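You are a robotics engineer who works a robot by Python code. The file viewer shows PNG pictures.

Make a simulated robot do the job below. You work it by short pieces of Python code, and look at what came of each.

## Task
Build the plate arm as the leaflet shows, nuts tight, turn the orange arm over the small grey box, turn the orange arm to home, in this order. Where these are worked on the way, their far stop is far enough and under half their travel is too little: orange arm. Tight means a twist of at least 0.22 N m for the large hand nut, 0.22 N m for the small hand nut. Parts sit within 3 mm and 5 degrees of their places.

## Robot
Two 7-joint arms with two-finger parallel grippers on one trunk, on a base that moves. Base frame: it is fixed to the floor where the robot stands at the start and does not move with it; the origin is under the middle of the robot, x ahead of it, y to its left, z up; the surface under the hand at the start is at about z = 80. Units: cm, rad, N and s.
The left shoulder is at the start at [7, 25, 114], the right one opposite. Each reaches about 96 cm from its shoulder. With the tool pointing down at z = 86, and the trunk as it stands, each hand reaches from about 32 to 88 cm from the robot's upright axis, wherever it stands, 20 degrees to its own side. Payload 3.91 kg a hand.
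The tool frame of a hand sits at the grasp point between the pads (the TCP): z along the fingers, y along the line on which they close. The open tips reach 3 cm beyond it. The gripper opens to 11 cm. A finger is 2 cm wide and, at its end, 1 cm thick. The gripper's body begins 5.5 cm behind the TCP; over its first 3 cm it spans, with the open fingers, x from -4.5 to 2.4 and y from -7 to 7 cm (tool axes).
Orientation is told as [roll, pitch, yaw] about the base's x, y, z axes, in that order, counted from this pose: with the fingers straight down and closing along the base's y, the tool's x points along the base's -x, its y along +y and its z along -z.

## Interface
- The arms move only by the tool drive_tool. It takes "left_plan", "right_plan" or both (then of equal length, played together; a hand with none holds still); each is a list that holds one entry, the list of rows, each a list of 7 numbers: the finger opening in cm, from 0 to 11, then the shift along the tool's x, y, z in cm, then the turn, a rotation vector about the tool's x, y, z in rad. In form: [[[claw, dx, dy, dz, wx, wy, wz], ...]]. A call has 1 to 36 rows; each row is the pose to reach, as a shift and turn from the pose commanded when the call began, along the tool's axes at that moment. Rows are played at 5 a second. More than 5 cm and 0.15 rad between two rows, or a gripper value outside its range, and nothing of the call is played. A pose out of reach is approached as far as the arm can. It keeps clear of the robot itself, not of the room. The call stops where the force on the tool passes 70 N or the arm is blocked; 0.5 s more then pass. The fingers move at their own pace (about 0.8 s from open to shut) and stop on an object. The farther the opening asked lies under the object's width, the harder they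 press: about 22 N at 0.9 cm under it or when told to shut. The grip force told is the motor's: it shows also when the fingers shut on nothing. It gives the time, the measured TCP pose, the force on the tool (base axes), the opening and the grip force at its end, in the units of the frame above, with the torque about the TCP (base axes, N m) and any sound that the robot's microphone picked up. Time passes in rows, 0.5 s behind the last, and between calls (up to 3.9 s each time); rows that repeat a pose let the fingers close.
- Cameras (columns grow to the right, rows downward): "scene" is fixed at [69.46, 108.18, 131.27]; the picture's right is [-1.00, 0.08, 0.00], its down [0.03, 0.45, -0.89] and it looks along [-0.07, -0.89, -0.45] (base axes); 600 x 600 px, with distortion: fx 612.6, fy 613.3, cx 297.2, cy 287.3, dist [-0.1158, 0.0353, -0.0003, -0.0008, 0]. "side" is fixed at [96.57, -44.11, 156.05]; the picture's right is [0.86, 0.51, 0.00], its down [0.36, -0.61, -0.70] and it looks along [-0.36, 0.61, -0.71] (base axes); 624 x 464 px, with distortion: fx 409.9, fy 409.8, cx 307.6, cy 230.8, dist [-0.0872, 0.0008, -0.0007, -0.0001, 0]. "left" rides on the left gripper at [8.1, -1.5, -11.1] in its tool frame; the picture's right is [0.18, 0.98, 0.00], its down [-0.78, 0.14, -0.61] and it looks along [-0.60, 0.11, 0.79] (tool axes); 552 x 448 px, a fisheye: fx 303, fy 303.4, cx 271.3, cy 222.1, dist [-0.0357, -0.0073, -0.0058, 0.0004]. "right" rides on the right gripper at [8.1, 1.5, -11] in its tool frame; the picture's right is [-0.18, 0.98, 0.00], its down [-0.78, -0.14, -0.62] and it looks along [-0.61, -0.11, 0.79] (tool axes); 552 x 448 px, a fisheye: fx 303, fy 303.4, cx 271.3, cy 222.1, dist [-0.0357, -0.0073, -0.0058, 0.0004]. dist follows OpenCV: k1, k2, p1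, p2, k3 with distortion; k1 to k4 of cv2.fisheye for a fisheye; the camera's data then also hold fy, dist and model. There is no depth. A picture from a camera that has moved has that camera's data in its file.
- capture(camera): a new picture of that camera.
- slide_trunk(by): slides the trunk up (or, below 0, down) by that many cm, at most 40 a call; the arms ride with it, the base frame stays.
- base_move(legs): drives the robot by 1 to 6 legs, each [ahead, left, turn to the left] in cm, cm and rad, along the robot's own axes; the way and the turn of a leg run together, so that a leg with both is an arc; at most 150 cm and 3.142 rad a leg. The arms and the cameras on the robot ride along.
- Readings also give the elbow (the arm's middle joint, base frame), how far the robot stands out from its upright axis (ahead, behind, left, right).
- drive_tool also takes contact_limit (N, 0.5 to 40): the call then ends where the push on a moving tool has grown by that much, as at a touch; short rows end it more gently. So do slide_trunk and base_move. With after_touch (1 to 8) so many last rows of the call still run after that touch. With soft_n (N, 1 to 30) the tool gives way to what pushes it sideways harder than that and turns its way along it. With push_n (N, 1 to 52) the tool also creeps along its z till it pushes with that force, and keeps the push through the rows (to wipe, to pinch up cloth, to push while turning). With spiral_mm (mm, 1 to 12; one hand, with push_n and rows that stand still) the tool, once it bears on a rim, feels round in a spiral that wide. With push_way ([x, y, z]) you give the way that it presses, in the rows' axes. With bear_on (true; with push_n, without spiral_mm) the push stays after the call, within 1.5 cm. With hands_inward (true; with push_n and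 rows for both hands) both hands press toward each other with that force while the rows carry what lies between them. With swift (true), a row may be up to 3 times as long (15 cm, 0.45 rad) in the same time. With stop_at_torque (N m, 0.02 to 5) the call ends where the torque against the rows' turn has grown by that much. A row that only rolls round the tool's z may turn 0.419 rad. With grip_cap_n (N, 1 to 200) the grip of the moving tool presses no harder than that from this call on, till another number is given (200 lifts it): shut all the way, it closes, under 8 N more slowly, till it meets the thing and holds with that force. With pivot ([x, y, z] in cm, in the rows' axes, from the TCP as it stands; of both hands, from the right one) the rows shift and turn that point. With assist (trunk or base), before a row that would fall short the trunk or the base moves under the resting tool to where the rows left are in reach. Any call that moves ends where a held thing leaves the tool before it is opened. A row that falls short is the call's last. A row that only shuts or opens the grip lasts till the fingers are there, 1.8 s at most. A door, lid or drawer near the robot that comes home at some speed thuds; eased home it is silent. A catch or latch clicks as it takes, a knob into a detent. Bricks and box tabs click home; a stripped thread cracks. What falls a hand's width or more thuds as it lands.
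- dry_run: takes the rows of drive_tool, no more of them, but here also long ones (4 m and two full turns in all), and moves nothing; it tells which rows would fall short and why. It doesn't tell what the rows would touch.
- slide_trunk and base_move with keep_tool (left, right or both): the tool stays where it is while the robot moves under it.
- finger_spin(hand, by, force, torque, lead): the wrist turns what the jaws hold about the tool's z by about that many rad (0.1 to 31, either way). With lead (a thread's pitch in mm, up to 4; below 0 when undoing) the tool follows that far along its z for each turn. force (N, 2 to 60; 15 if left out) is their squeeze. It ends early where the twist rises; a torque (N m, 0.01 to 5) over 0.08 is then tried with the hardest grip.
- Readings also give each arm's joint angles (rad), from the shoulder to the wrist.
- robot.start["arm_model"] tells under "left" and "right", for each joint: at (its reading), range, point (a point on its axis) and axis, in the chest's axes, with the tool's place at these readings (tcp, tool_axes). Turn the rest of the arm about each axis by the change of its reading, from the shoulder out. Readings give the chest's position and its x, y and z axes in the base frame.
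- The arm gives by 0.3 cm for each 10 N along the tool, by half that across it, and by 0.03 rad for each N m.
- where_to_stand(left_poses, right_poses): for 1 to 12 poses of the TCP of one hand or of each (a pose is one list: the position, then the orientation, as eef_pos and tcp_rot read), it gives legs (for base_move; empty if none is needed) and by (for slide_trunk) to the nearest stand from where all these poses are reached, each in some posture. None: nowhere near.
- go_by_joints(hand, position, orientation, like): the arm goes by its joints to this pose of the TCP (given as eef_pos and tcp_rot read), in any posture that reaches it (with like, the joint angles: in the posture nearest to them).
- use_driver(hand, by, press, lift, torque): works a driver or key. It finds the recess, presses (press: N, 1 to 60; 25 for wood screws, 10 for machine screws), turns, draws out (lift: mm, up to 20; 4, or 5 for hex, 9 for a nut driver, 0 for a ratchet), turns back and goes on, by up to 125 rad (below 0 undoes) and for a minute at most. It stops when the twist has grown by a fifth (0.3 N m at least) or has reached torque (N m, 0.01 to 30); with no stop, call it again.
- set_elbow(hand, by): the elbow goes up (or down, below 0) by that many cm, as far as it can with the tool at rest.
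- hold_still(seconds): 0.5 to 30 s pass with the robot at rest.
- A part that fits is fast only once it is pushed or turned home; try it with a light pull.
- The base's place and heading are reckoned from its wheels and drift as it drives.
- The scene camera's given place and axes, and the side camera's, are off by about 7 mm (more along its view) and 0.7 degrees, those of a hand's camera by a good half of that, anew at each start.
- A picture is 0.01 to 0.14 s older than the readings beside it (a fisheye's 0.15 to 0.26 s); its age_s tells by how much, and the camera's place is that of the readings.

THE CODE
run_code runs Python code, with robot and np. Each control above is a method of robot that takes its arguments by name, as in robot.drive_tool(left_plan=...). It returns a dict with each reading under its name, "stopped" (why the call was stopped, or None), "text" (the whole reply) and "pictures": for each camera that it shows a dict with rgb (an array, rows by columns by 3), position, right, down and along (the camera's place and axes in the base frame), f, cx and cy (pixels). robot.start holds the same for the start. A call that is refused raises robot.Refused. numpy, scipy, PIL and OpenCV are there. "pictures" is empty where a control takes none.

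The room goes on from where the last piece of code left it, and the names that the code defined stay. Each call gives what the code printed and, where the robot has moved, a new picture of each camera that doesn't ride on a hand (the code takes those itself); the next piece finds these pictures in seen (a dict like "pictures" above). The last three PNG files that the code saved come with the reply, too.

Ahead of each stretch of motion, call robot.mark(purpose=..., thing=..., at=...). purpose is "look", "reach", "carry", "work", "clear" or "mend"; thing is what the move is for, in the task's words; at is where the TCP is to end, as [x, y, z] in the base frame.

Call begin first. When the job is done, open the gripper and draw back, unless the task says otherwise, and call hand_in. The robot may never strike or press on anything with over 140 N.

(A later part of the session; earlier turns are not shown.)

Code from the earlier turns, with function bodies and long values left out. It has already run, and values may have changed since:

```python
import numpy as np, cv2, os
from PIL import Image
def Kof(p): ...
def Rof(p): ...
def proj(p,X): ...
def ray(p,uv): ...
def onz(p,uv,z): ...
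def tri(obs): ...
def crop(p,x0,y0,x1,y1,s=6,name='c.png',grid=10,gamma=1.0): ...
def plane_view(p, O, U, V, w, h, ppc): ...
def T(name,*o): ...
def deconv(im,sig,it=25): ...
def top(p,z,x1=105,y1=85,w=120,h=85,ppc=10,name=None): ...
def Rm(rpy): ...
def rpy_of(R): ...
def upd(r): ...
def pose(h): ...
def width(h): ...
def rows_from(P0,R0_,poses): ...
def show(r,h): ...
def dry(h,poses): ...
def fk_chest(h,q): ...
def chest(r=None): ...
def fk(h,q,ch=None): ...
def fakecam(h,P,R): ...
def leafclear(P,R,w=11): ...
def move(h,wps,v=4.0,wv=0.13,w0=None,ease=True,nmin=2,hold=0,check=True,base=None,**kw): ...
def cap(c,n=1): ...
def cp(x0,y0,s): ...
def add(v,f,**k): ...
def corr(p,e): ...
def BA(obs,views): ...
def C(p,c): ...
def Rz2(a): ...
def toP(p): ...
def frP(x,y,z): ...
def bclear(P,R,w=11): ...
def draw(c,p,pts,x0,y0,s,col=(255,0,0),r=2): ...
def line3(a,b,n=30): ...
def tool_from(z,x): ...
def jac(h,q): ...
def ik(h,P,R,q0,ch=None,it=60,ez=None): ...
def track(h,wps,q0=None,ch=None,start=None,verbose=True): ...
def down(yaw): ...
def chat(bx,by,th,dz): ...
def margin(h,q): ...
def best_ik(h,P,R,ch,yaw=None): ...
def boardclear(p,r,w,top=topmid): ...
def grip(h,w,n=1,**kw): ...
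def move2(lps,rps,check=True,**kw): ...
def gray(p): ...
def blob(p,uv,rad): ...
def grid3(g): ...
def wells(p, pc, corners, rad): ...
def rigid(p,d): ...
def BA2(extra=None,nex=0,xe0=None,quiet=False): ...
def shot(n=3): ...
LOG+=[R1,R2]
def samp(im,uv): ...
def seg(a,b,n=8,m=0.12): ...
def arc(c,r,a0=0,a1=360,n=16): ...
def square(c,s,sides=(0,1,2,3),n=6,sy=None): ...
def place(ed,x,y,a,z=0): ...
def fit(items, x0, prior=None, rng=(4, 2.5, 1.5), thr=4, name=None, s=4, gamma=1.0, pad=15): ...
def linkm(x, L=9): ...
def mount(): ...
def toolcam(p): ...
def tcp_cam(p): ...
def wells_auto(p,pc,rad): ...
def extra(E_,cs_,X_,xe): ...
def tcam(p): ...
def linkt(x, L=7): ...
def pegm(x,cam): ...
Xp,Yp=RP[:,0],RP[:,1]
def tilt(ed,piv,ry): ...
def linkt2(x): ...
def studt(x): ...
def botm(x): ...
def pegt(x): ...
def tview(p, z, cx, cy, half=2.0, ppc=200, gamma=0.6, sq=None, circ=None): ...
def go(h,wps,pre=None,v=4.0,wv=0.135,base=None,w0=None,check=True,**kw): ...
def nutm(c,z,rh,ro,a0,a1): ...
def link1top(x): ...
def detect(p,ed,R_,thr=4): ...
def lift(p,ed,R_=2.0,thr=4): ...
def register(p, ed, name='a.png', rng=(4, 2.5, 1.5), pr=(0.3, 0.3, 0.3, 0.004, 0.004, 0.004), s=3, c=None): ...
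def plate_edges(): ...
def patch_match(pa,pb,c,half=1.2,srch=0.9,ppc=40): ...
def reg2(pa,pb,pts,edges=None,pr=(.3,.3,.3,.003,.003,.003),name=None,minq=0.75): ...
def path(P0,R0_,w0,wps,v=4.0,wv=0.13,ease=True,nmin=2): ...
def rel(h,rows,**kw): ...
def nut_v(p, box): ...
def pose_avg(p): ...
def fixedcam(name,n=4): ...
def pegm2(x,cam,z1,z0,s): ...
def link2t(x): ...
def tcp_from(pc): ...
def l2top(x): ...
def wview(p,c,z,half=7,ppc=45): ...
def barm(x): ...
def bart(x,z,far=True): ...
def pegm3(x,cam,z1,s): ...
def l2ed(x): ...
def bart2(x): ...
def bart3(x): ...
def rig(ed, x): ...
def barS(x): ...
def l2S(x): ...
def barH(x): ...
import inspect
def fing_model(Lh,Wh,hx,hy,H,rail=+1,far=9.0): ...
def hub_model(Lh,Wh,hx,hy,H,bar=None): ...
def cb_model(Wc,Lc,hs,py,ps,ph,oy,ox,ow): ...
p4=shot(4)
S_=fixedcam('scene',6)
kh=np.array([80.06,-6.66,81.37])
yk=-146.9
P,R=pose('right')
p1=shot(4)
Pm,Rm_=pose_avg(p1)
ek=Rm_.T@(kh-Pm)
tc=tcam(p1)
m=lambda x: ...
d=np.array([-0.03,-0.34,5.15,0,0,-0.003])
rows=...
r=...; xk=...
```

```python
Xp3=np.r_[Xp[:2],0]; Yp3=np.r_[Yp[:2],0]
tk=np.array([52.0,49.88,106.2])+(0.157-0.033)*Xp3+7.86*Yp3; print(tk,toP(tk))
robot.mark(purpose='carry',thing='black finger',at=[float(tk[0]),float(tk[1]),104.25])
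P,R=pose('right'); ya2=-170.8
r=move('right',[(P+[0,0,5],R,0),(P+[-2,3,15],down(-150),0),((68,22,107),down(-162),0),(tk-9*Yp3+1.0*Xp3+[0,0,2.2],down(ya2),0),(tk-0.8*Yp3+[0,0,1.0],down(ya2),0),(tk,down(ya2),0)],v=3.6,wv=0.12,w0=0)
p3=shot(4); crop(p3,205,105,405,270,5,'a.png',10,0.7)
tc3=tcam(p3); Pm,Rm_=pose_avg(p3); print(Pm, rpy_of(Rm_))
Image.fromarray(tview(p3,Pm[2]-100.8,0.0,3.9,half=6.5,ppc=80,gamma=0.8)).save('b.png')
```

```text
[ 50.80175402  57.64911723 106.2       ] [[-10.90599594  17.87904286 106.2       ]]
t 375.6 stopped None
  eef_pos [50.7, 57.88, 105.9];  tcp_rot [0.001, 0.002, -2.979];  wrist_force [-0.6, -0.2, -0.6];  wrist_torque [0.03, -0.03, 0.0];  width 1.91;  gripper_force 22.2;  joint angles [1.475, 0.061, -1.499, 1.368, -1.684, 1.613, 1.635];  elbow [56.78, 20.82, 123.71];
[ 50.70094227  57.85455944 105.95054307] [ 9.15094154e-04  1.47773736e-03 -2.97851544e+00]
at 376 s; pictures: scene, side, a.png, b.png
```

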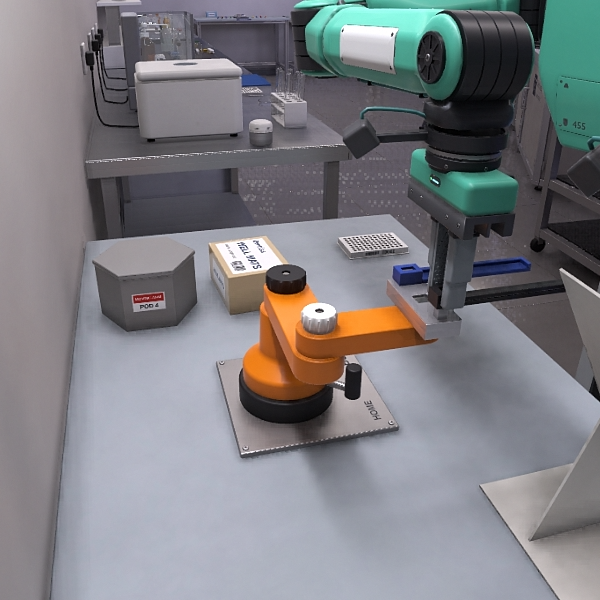

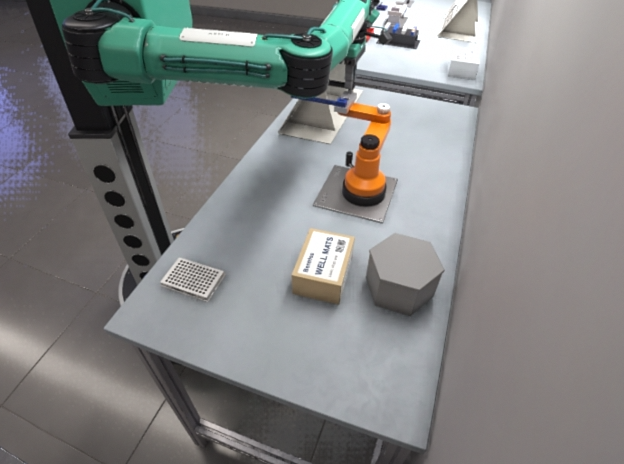

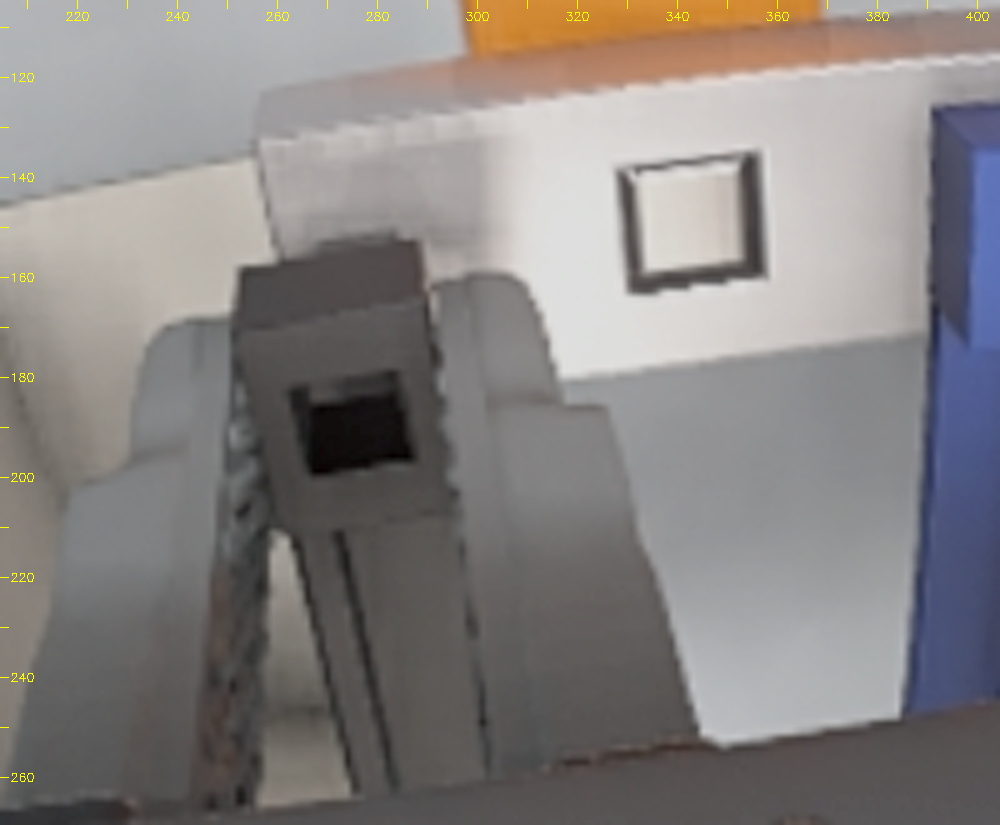

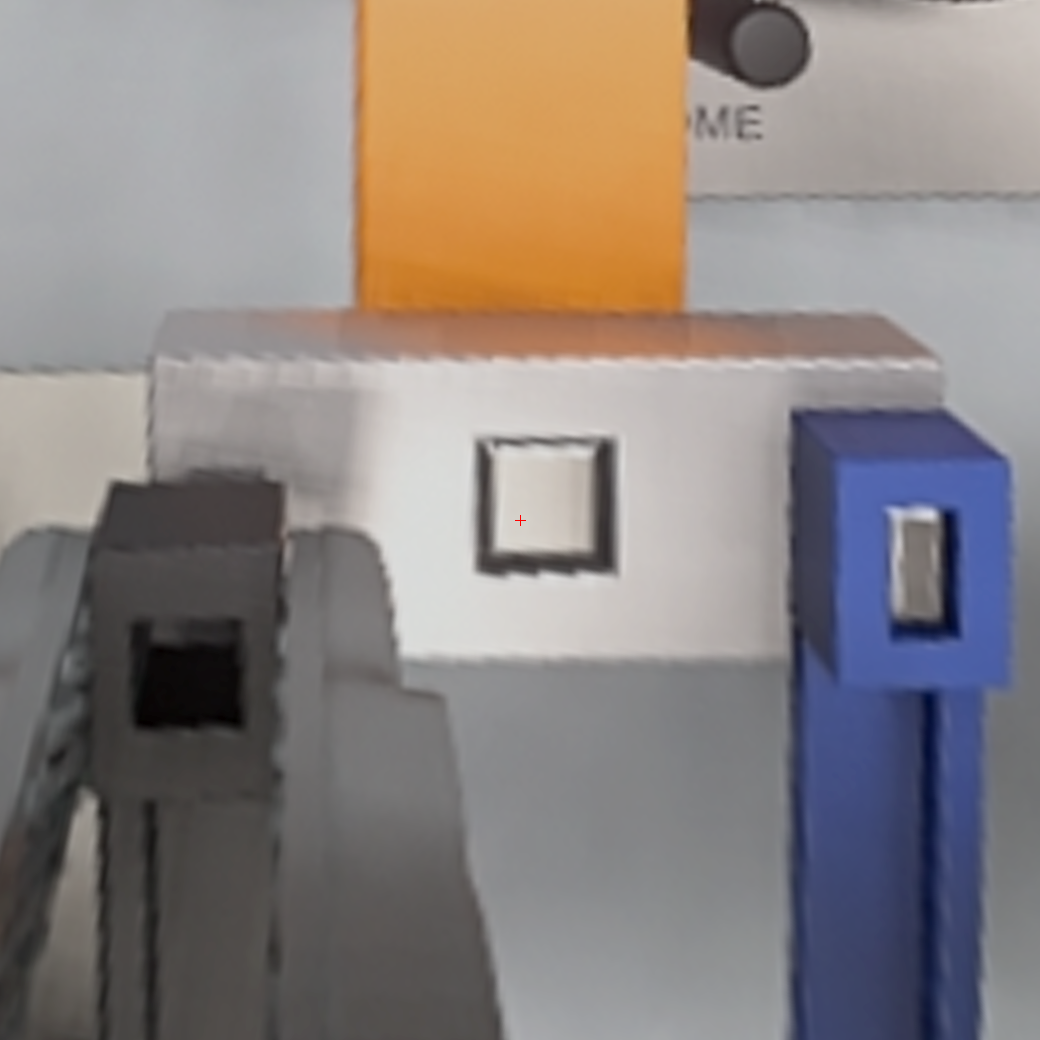

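```python
tc4=tcam(p4)
def cbA(Wc,Lc,hs,py,ps):
    ed=[seg((Wc/2,-Lc/2,0),(Wc/2,Lc/2,0),14),seg((-Wc/2,-Lc/2,0),(-Wc/2,-0.6,0),8),seg((0.7,-Lc/2,0),(Wc/2,-Lc/2,0),4),seg((1.3,Lc/2,0),(Wc/2,Lc/2,0),3)]
    return ed+square((0,0,0),hs,(0,1,2,3),5)+square((0,-py,0),ps,(0,1),4)
xa=fit([(tc4,lambda x: place(cbA(*x[3:8]),x[0],x[1],x[2],3.33))],[0.17,-3.93,0,3.64,9.68,1.71,3.92,0.92],[1,1,.1,.3,.3,.3,.3,.3],rng=(2,1.5),name='c.png',s=5)
def cbB(Wc,Lc,hs,py,ps):
    ed=[seg((Wc/2,-Lc/2,0),(Wc/2,Lc/2,0),14),seg((-Wc/2,-1.7,0),(-Wc/2,2.8,0),8),seg((0.5,-Lc/2,0),(Wc/2,-Lc/2,0),4),seg((1.25,Lc/2,0),(Wc/2,Lc/2,0),3)]
    return ed+square((0,0,0),hs,(0,1,2,3),5)+square((0,-py,0),ps,(0,),4)
for z0 in (4.9,5.0,5.1):
    xb2=fit([(tc3,lambda x: place(cbB(*x[3:8]),x[0],x[1],x[2],z0))],[0.2,4.2,0,3.68,9.75,1.73,3.95,0.92],[1,1,.1,.3,.3,.3,.03,.3],rng=(2,1.5),name='a.png',s=5)
m2=lambda x: place(hub_model(*x[4:9],bar=x[9]),x[0],x[1],x[3],x[2])
xk2=fit([(tc3,m2)],xk,[1,1,.05,.2,.03,.05,.05,.05,.05,.3],rng=(2,1.5),thr=2)
S_=fixedcam('scene',8)
c=crop(S_,380,260,490,345,10,None,10,0.7)
draw(c,S_,np.concatenate([e[0] for e in place(square((0,0,0),2.54,(0,1,2,3),5,1.95)+square((0,0,1.43),2.54,(0,1,2,3),5,1.95),0.033,0,0,1.93)])@Rm_.T+Pm,380,260,10,(255,0,0),1)
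draw(c,S_,np.concatenate([e[0] for e in place(square((0,0,0),3.65,(0,1,2,3),12,9.7)+square((0,-3.92,0),0.92,(0,1,2,3),4)+square((0,-3.92,-1.4),0.92,(0,1,2,3),4),0.22,4.2,0,5.0)])@Rm_.T+Pm,380,260,10,(0,255,0),1)
Image.fromarray(c).save('b.png')
```

```text
fit [ 1.910e-01 -3.961e+00  3.000e-03  3.708e+00  9.751e+00  1.590e+00
  3.905e+00  9.660e-01] med px 0.13 n ['53/57']
fit [ 2.810e-01  4.179e+00 -2.000e-03  3.654e+00  9.836e+00  1.729e+00
  3.950e+00  9.810e-01] med px 0.12 n ['51/53']
fit [ 2.320e-01  4.196e+00 -2.000e-03  3.678e+00  9.896e+00  1.740e+00
  3.950e+00  9.990e-01] med px 0.12 n ['51/53']
fit [ 1.840e-01  4.215e+00 -2.000e-03  3.699e+00  9.952e+00  1.751e+00
  3.950e+00  1.005e+00] med px 0.13 n ['50/53']
fit [ 0.047  0.019  1.927 -0.019  2.525  1.949  1.102  1.113  1.457  0.048] med px 0.18 n ['49/55']
at 376 s; pictures: c.png, a.png, b.png
```

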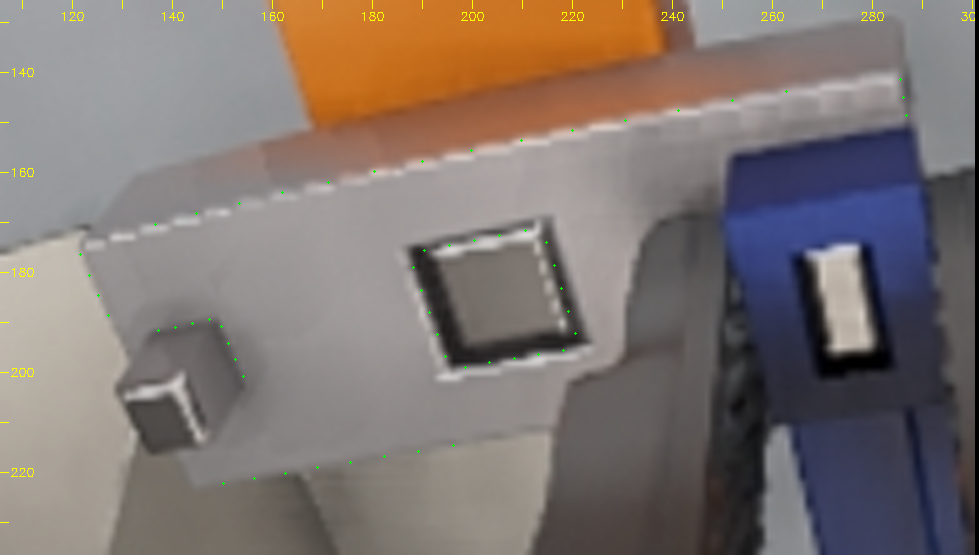

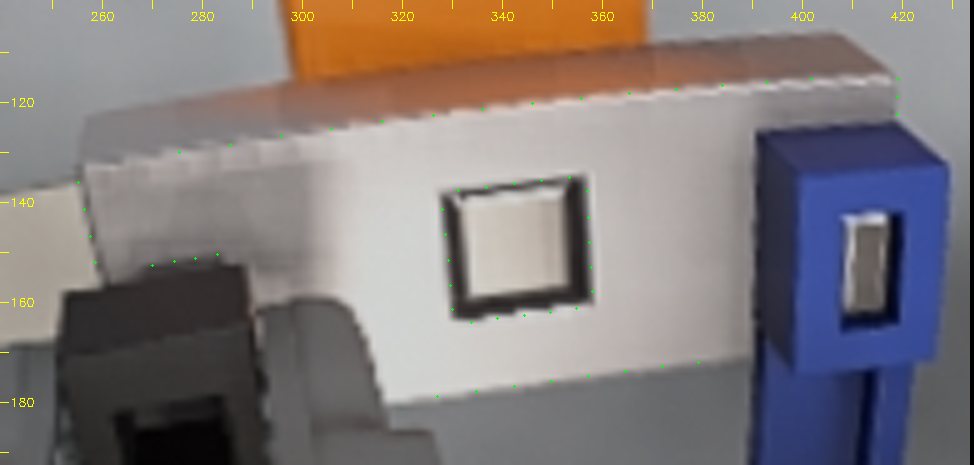

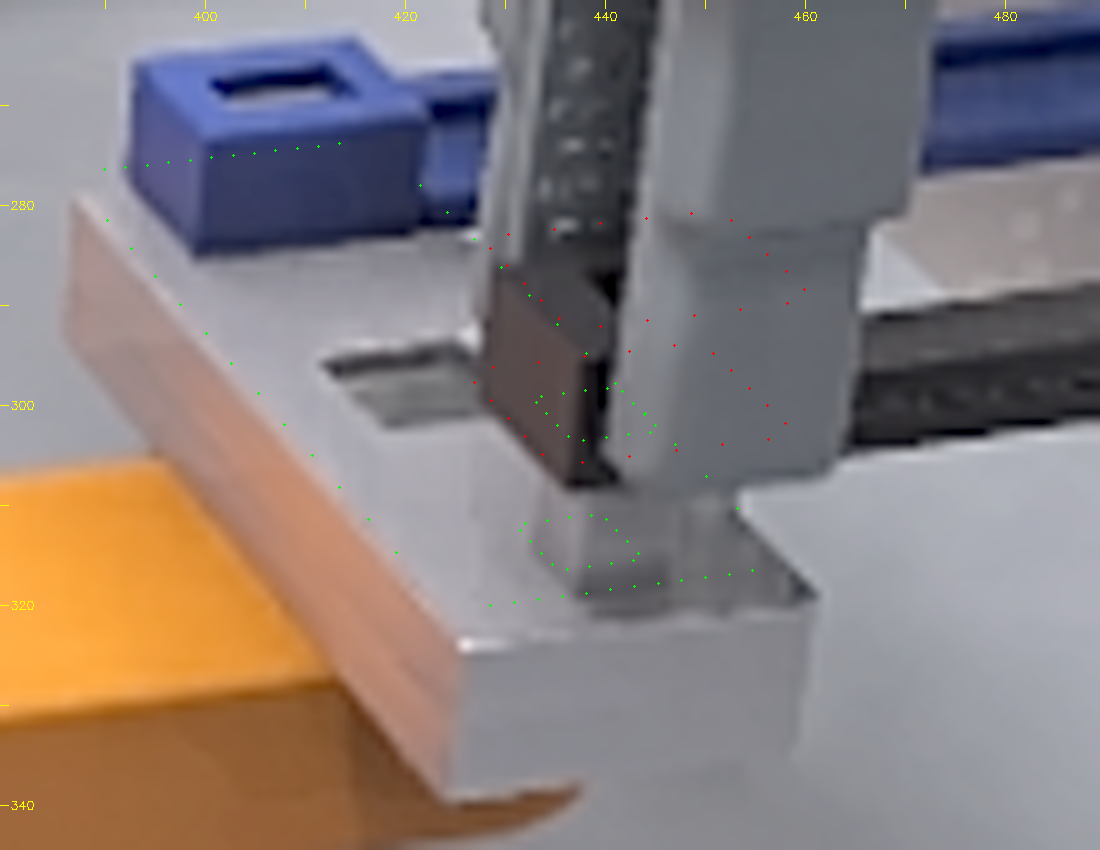

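```python
rows=[[0,0.14,0.22,dz,0,0,0] for dz in (0.03,0.08,0.35,0.65,0.95,1.25,1.5,1.7,1.85,2.0)]
r=rel('right',rows,contact_limit=7); print(r.get('heard'))
p5=shot(4); crop(p5,205,105,445,270,4,'a.png',10,0.7)
S_=fixedcam('scene',6); crop(S_,380,230,600,345,5,'b.png',10,0.8);
```

```text
t 377.2 stopped stopped in row 6 (right hand): the force on the tool changed by as much as was asked; the commanded pose now lies on the row's line, as far along as the tool got
  eef_pos [50.88, 57.74, 105.53];  tcp_rot [-0.004, 0.005, -2.979];  wrist_force [0.4, 1.6, -0.2];  wrist_torque [0.03, -0.01, 0.0];  width 1.91;  gripper_force 22.0;  joint angles [1.471, 0.068, -1.503, 1.374, -1.689, 1.606, 1.634];  elbow [56.91, 20.7, 123.49];
None
at 377 s; pictures: scene, side, a.png, b.png
```

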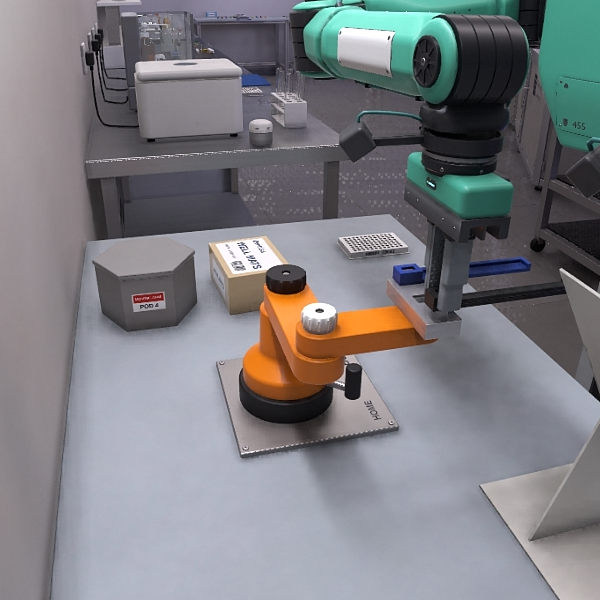

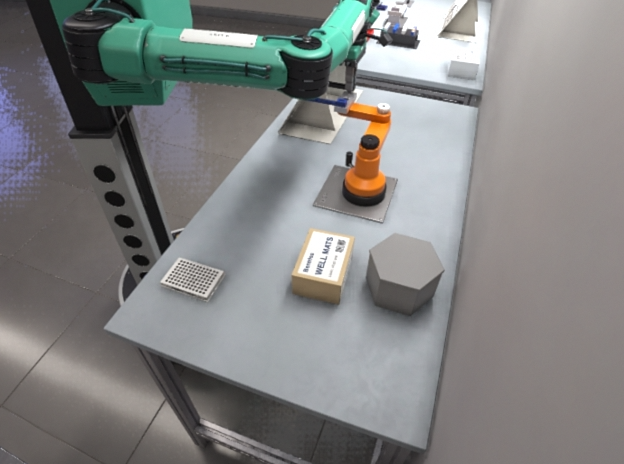

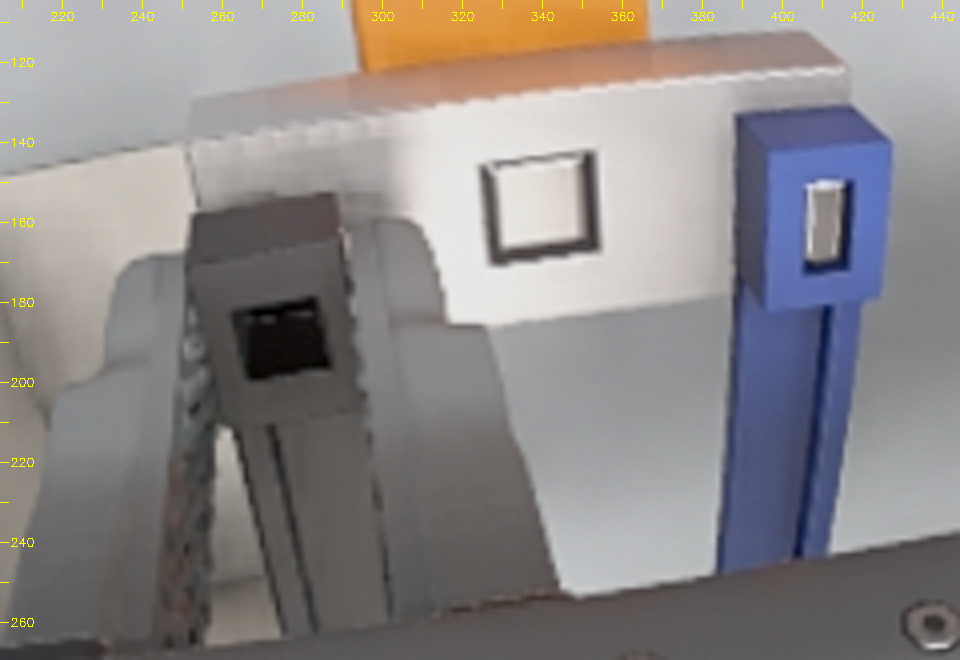

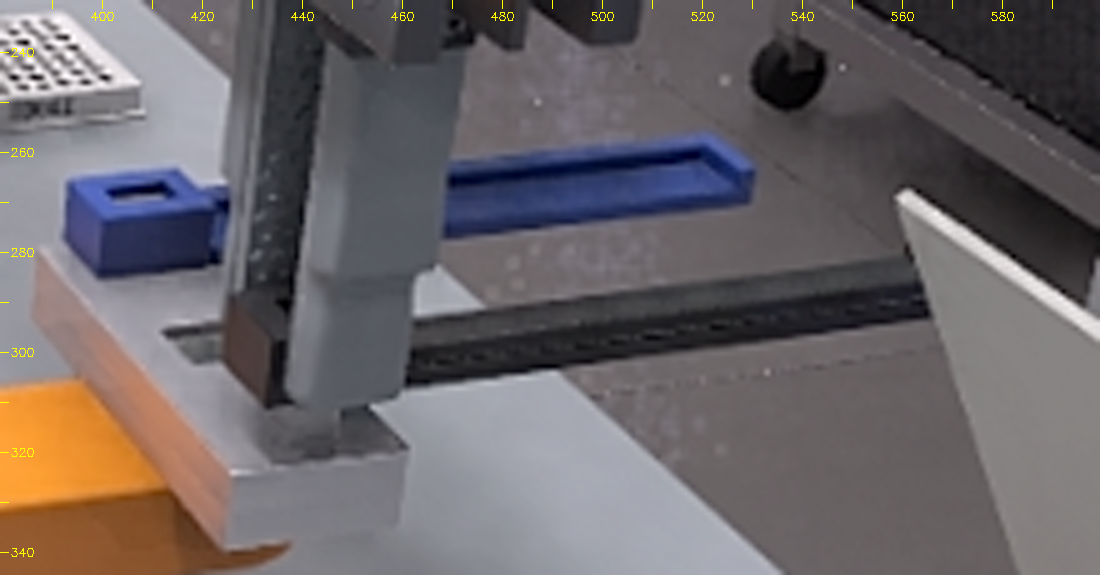

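```python
tc5=tcam(p5)
for z0 in (4.6,4.7,4.8):
    xb3=fit([(tc5,lambda x: place(cbB(*x[3:8])[:-1],x[0],x[1],x[2],z0))],[0.0,3.95,0,3.70,9.9,1.73,3.95,0.92],[1,1,.1,.3,.3,.3,.03,.3],rng=(3,2,1.5),name='a.png',s=5)
xk3=fit([(tc5,m2)],xk,[1,1,.05,.2,.03,.05,.05,.05,.05,.3],rng=(2,1.5),thr=2)
crop(p5,240,135,305,215,13,'b.png',10,0.5)
Image.fromarray(np.concatenate([tview(p5,4.7,0.0,0,half=2,ppc=130,gamma=0.6,sq=[0.92]),tview(p5,3.38,0.0,0,half=2,ppc=130,gamma=0.4,sq=[1.1])],1)).save('c.png')
```

```text
fit [-2.300e-02  3.894e+00  7.000e-03  3.700e+00  9.871e+00  1.734e+00
  3.950e+00  9.200e-01] med px 0.12 n ['47/49']
fit [-7.400e-02  3.912e+00  7.000e-03  3.726e+00  9.933e+00  1.746e+00
  3.950e+00  9.200e-01] med px 0.14 n ['47/49']
fit [-1.240e-01  3.930e+00  7.000e-03  3.748e+00  9.996e+00  1.756e+00
  3.950e+00  9.200e-01] med px 0.13 n ['47/49']
fit [ 0.043  0.013  1.933 -0.02   2.493  1.942  1.076  1.106  1.509  0.005] med px 0.16 n ['49/55']
at 377 s; pictures: a.png, b.png, c.png
```

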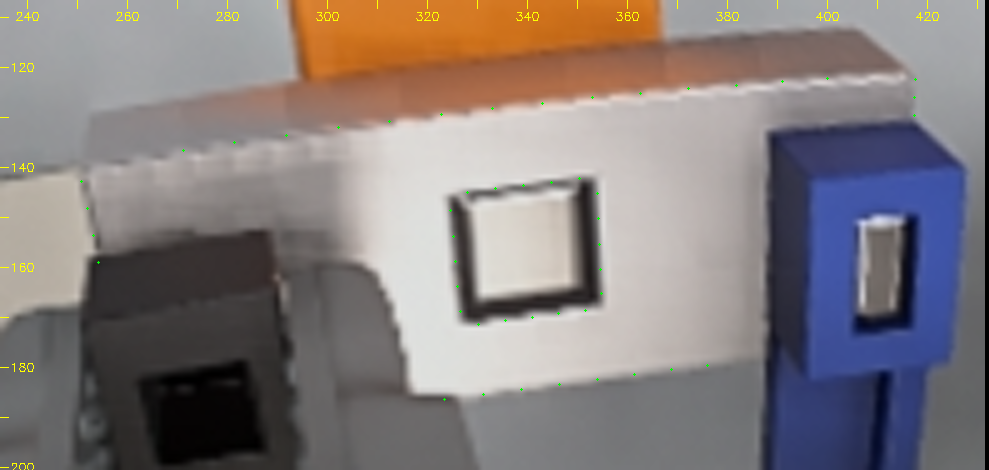

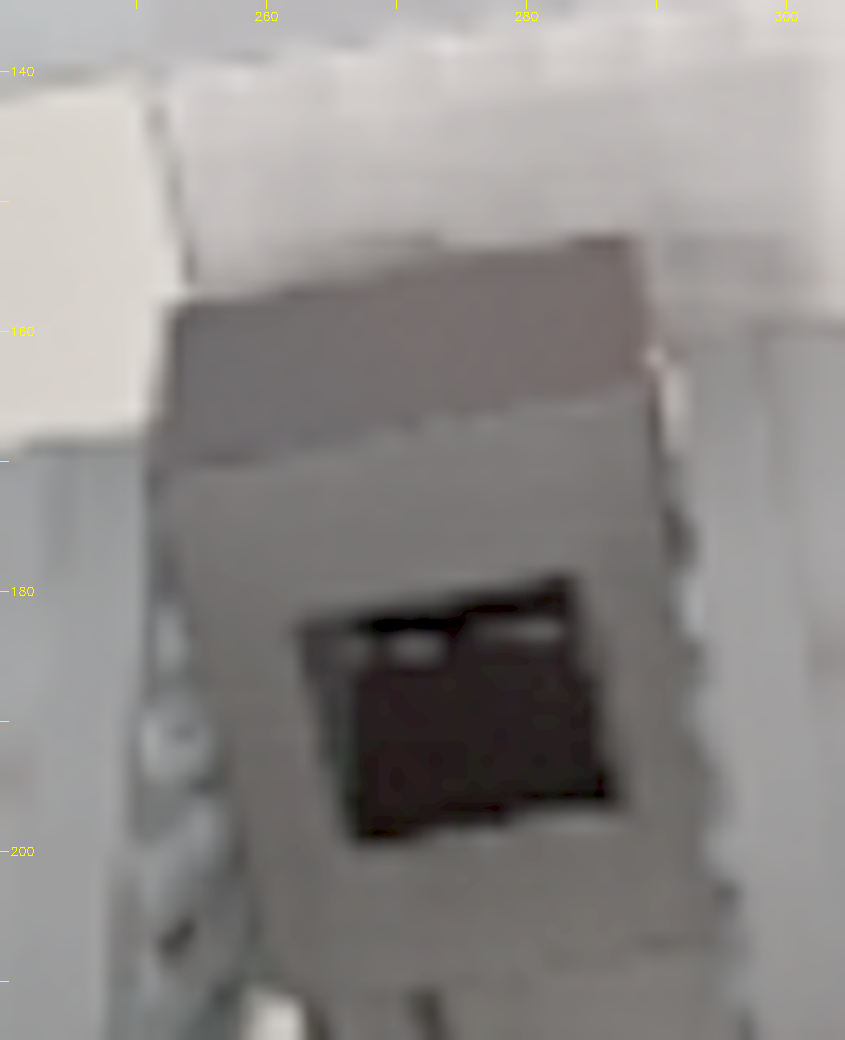

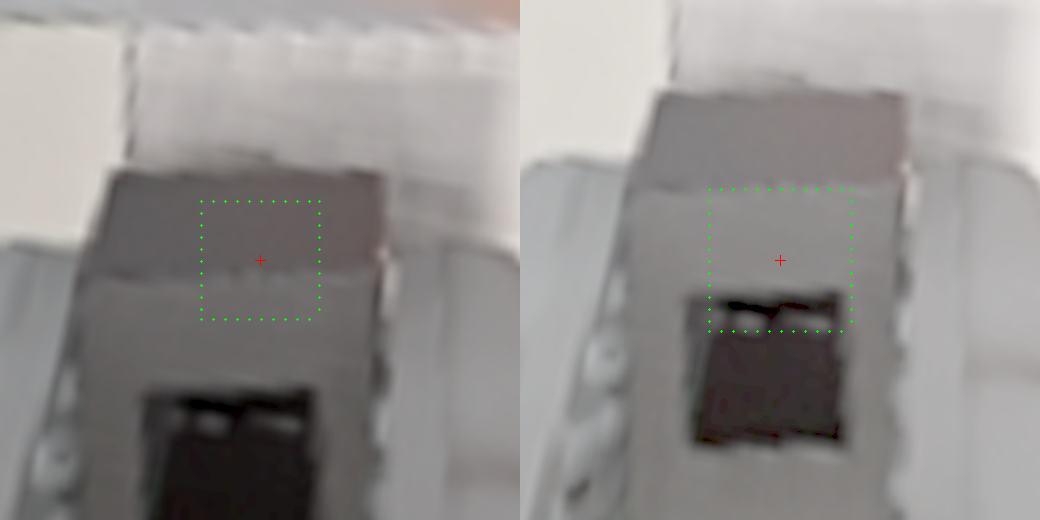

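```python
rows=[[0,-0.04,-0.04,-0.08,0,0,0]]+[[0,-0.085,-0.08,dz,0,0,0] for dz in (-0.08,0.1,0.35,0.65,0.95,1.2,1.4,1.55,1.7)]
r=rel('right',rows,contact_limit=8); print(r.get('heard'))
p5=shot(4); crop(p5,205,105,445,270,4,'a.png',10,0.7)
S_=fixedcam('scene',6); crop(S_,380,230,600,345,5,'b.png',10,0.8);
```

```text
t 378.9 stopped stopped in row 6 (right hand): the force on the tool changed by as much as was asked; the commanded pose now lies on the row's line, as far along as the tool got
  eef_pos [50.73, 57.76, 105.56];  tcp_rot [0.006, 0.004, -2.979];  wrist_force [0.0, -0.1, 0.1];  wrist_torque [0.04, 0.0, 0.0];  width 1.91;  gripper_force 21.8;  joint angles [1.473, 0.063, -1.504, 1.37, -1.686, 1.613, 1.635];  elbow [56.62, 21.1, 123.67];
None
at 379 s; pictures: scene, side, a.png, b.png
```

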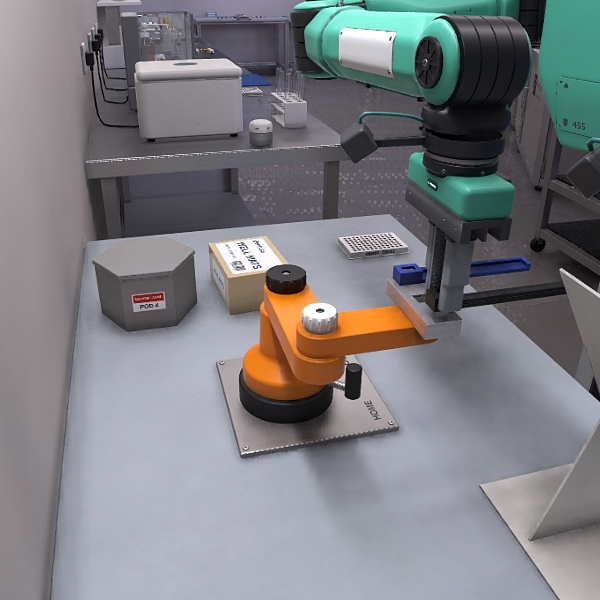

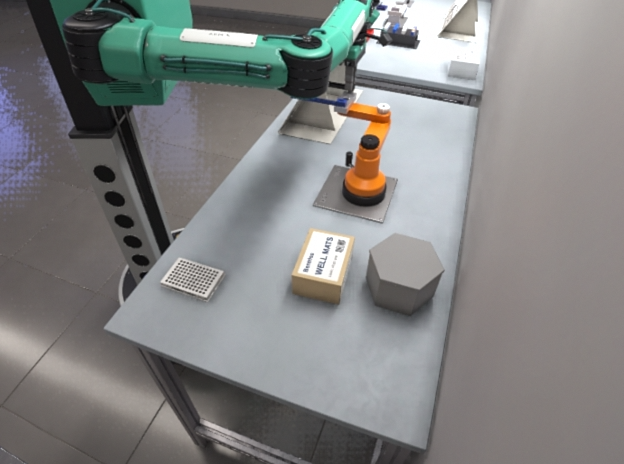

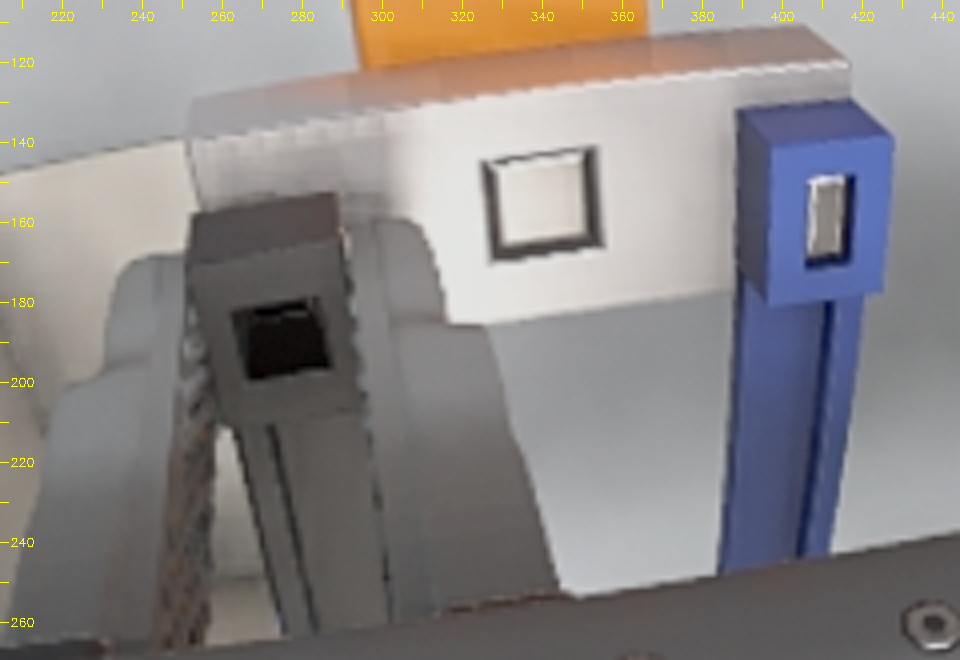

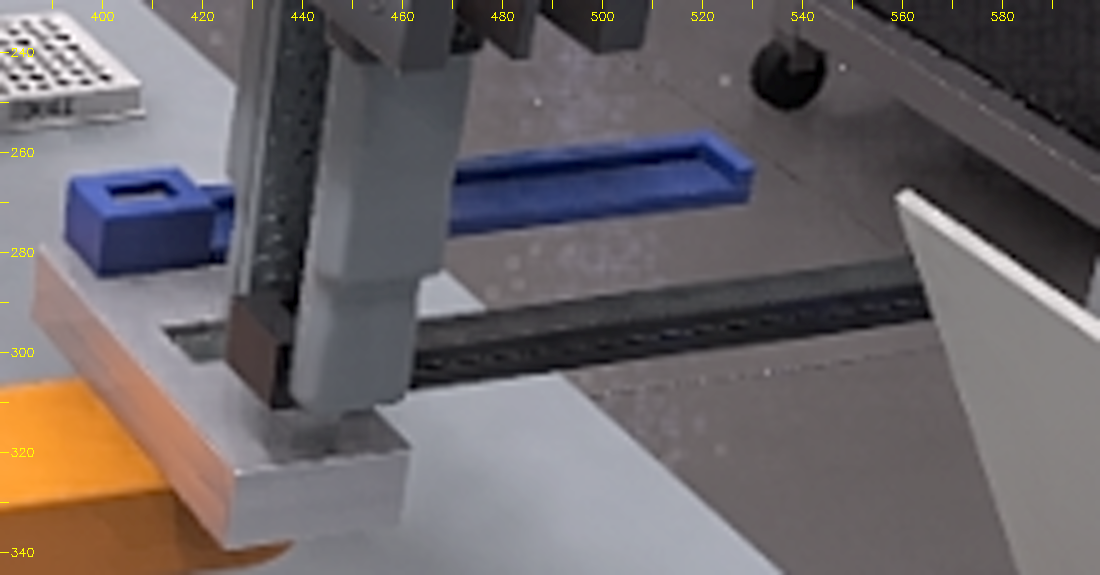

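```python
tc5=tcam(p5)
for z0 in (4.6,4.7):
    xb3=fit([(tc5,lambda x: place(cbB(*x[3:8])[:-1],x[0],x[1],x[2],z0))],[0.0,3.95,0,3.70,9.9,1.73,3.95,0.92],[1,1,.1,.3,.3,.3,.03,.3],rng=(3,2,1.5))
xk3=fit([(tc5,m2)],xk,[1,1,.05,.2,.03,.05,.05,.05,.05,.3],rng=(2,1.5),thr=2)
p5b=shot(12)
crop(p5b,240,135,305,215,13,'b.png',10,0.45)
S_=fixedcam('scene',16); crop(S_,415,280,475,340,16,'a.png',10,0.7);
```

```text
fit [ 3.100e-02  3.919e+00 -8.000e-03  3.665e+00  9.854e+00  1.716e+00
  3.950e+00  9.200e-01] med px 0.13 n ['48/49']
fit [-1.900e-02  3.937e+00 -8.000e-03  3.689e+00  9.915e+00  1.727e+00
  3.950e+00  9.200e-01] med px 0.11 n ['48/49']
fit [ 0.044  0.016  1.933 -0.029  2.496  1.938  1.074  1.116  1.527 -0.221] med px 0.17 n ['50/55']
at 379 s; pictures: b.png, a.png
```

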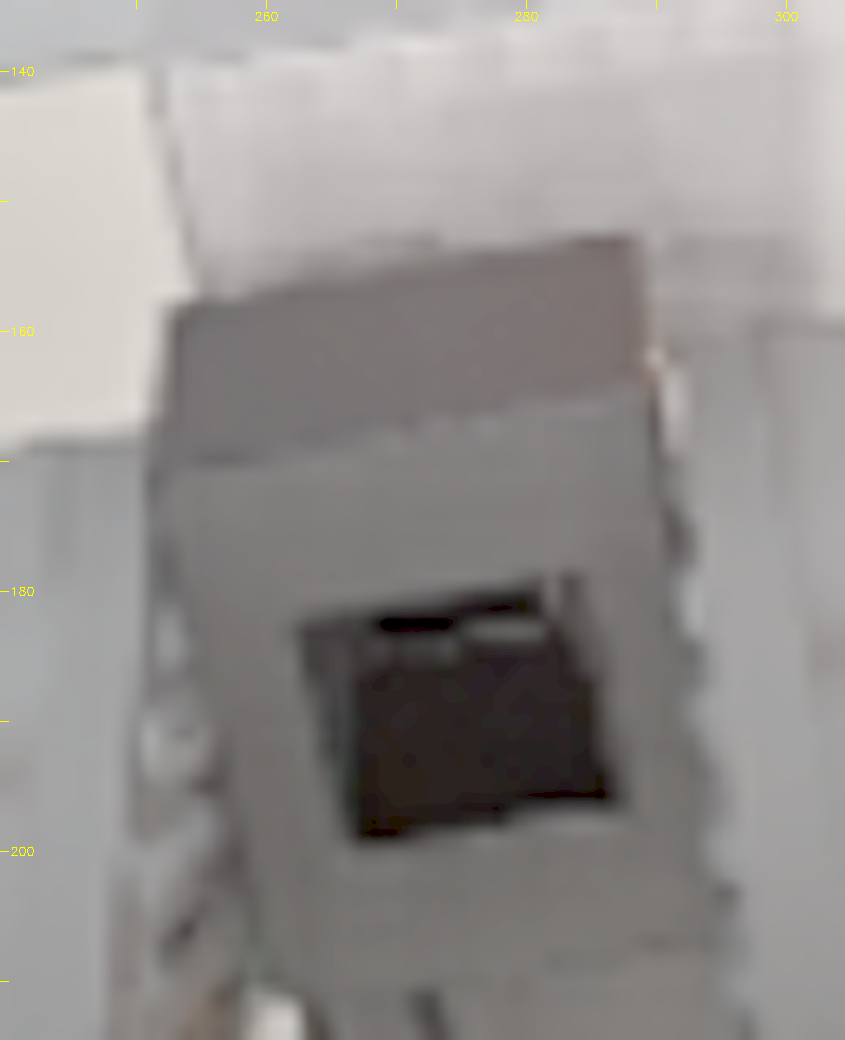

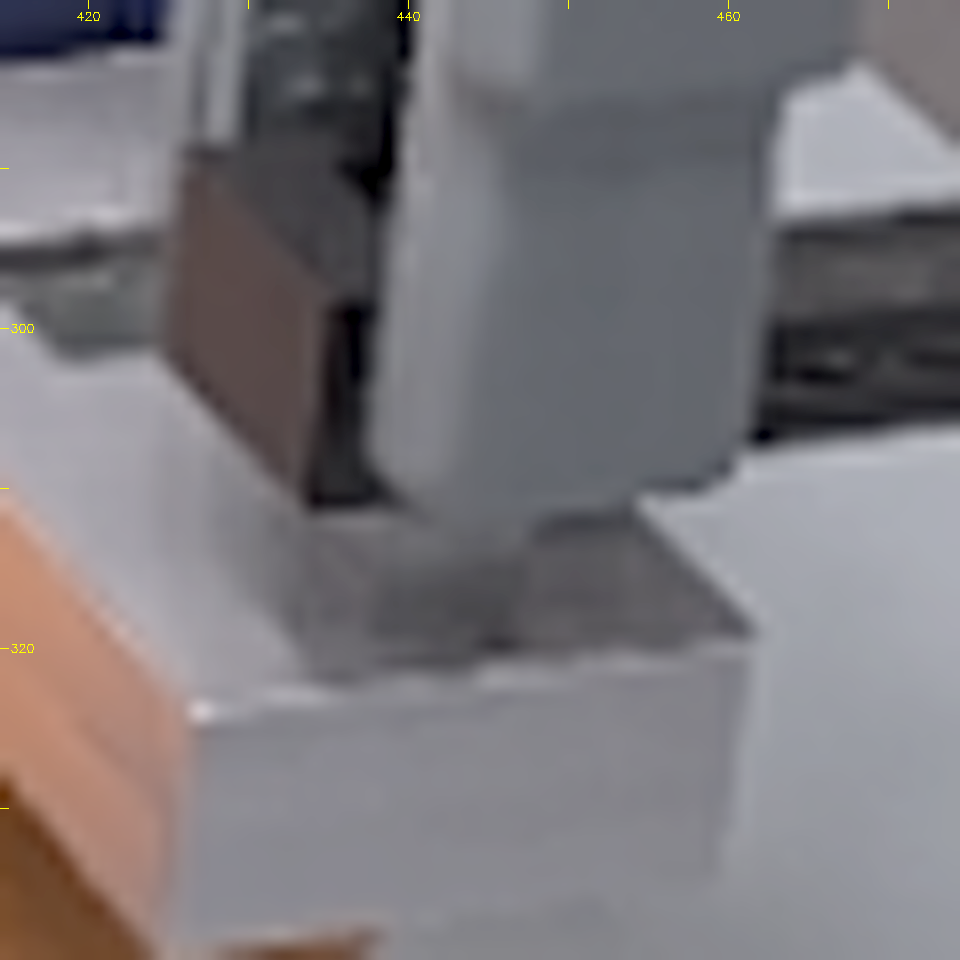

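```python
rows=[[0,-0.02,-0.04,0,0,0,0]]*10
r=rel('right',rows,push_n=14,soft_n=2); print(r.get('heard')); print(r['text'][:400])
p5=shot(4); crop(p5,205,105,445,270,4,'a.png',10,0.7)
S_=fixedcam('scene',6); crop(S_,380,230,600,345,5,'b.png',10,0.8);
```

```text
t 381.0 stopped None
  eef_pos [50.75, 57.72, 104.25];  tcp_rot [0.004, 0.006, -2.979];  wrist_force [0.5, -0.8, 13.5];  wrist_torque [-0.07, 0.02, 0.0];  width 1.91;  gripper_force 21.7;  joint angles [1.456, 0.061, -1.518, 1.363, -1.7, 1.593, 1.632];  elbow [56.59, 20.88, 122.95];
snap
time: 381.0
left_eef_pos: [38.39, 80.1, 110.04]
left_tcp_rot: [0.52, 0.002, 1.744]
left_wrist_force: [0.0, 0.1, 0.8]
left_mean force: [-0.15, -0.06, -0.12]
left_wrist_torque: [-0.01, 0.0, 0.01]
left_width: 3.99
left_gripper_force: 0.1
left_joint angles: [1.67, 0.791, -1.747, 1.426, 1.815, -1.97, 1.899]
left_elbow: [10.6, 84.24, 130.09]
right_eef_pos: [50.75, 57.72, 104.25]
right_tcp_rot: [0.004, 0
at 381 s; pictures: scene, side, a.png, b.png
```

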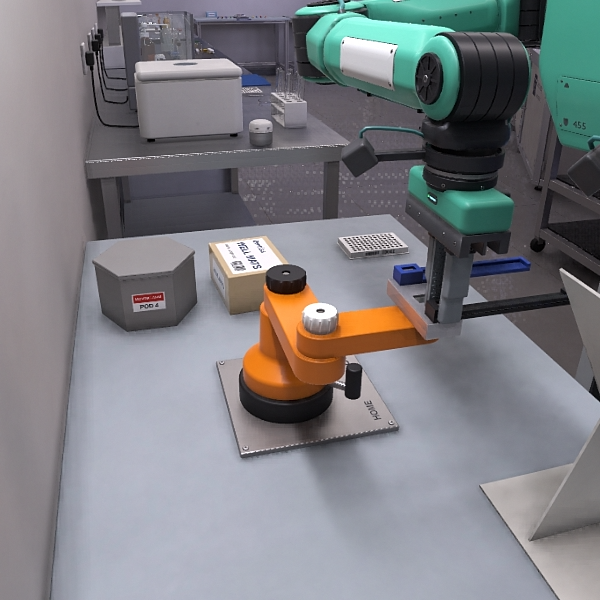

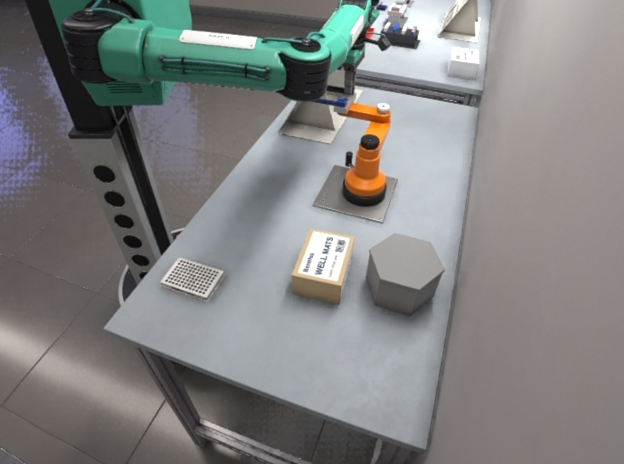

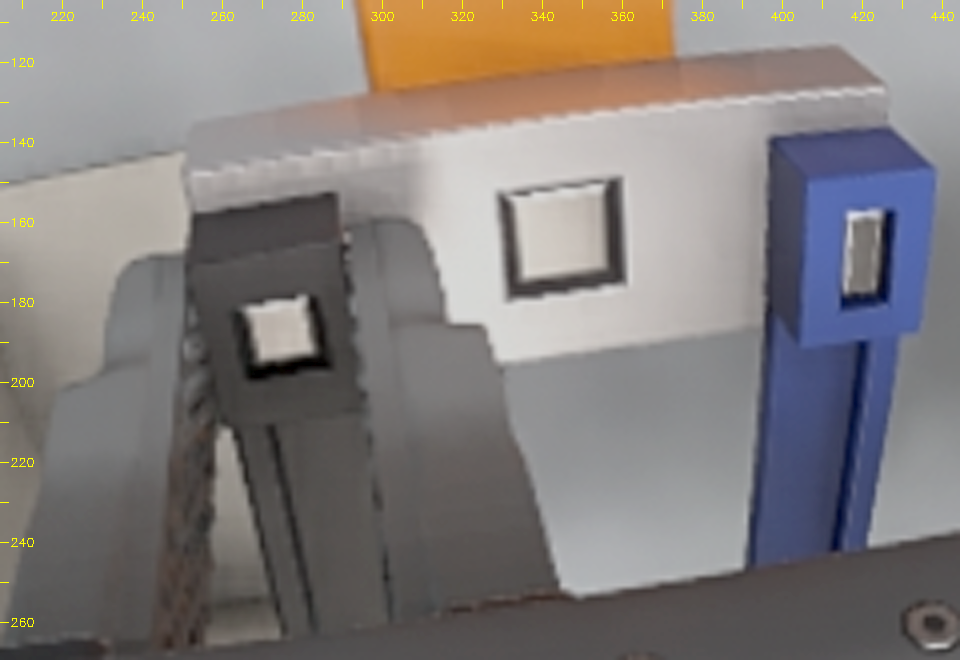

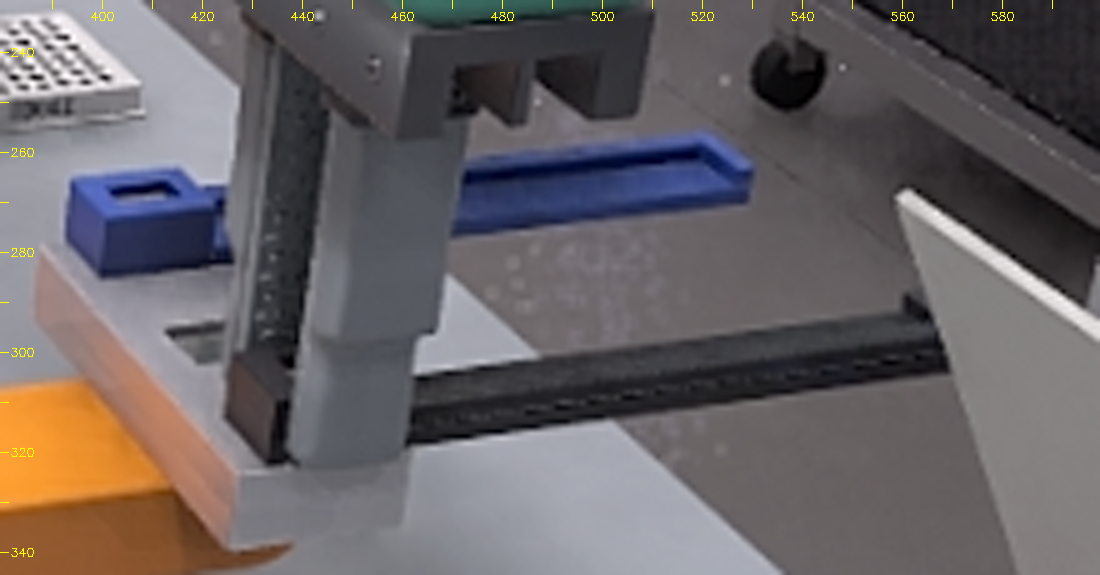

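```python
import glob,os
print(sorted(glob.glob('*.png')))
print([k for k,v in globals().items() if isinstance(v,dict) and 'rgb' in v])
print(len(LOG))
pl=cap('left',6); Image.fromarray(cv2.resize(pl['rgb'],None,fx=1.8,fy=1.8,interpolation=cv2.INTER_CUBIC)).save('c.png')
S_=fixedcam('scene',10); D_=fixedcam('side',10)
c1=crop(S_,330,222,416,268,11,None,10,1.0); c2=crop(D_,152,250,232,310,11,None,10,1.0)
Wd=max(c1.shape[1],c2.shape[1]); Image.fromarray(np.concatenate([np.pad(c,((0,4),(0,Wd-c.shape[1]),(0,0))) for c in (c1,c2)],0)).save('b.png')
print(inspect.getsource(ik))
print(robot.start['arm_model']['right'])
```

```text
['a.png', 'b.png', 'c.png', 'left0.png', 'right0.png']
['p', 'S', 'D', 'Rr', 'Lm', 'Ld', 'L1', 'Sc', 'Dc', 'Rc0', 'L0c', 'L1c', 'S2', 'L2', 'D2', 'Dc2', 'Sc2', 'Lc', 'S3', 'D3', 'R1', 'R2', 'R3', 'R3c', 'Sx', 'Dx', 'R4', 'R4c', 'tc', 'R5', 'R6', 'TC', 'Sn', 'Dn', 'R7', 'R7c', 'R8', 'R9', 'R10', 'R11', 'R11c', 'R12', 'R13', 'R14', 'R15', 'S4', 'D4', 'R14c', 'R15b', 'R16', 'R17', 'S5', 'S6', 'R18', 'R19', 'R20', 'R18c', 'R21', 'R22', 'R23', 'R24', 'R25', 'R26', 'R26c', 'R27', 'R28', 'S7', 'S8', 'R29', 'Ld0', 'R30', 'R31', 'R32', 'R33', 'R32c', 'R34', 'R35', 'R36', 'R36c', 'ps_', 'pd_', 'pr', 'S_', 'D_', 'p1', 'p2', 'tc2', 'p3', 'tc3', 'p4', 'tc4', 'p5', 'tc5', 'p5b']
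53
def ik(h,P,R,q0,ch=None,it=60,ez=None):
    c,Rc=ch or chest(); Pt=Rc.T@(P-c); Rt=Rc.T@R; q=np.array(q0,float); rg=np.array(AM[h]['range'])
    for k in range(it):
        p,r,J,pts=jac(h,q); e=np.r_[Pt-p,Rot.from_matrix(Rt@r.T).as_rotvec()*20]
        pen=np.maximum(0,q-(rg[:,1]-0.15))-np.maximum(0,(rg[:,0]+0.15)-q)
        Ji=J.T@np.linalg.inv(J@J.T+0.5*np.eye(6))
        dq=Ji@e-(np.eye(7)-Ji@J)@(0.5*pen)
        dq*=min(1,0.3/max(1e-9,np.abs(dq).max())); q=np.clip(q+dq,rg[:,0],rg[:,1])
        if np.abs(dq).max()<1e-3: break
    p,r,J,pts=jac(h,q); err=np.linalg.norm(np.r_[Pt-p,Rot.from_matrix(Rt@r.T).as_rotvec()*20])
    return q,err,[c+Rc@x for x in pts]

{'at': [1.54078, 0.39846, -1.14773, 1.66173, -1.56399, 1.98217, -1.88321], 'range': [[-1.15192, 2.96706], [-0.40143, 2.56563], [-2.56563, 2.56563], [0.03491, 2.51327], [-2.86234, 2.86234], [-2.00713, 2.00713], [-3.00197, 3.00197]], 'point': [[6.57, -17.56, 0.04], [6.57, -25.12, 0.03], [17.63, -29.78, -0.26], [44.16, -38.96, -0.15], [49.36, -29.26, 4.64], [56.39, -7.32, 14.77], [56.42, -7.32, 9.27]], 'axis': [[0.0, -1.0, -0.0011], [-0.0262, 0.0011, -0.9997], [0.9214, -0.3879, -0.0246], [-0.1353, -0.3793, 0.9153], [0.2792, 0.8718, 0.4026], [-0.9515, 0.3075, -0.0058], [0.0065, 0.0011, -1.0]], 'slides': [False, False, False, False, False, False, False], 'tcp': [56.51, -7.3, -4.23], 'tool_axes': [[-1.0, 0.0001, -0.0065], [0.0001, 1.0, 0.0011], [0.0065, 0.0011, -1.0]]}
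at 381 s; pictures: c.png, b.png
```

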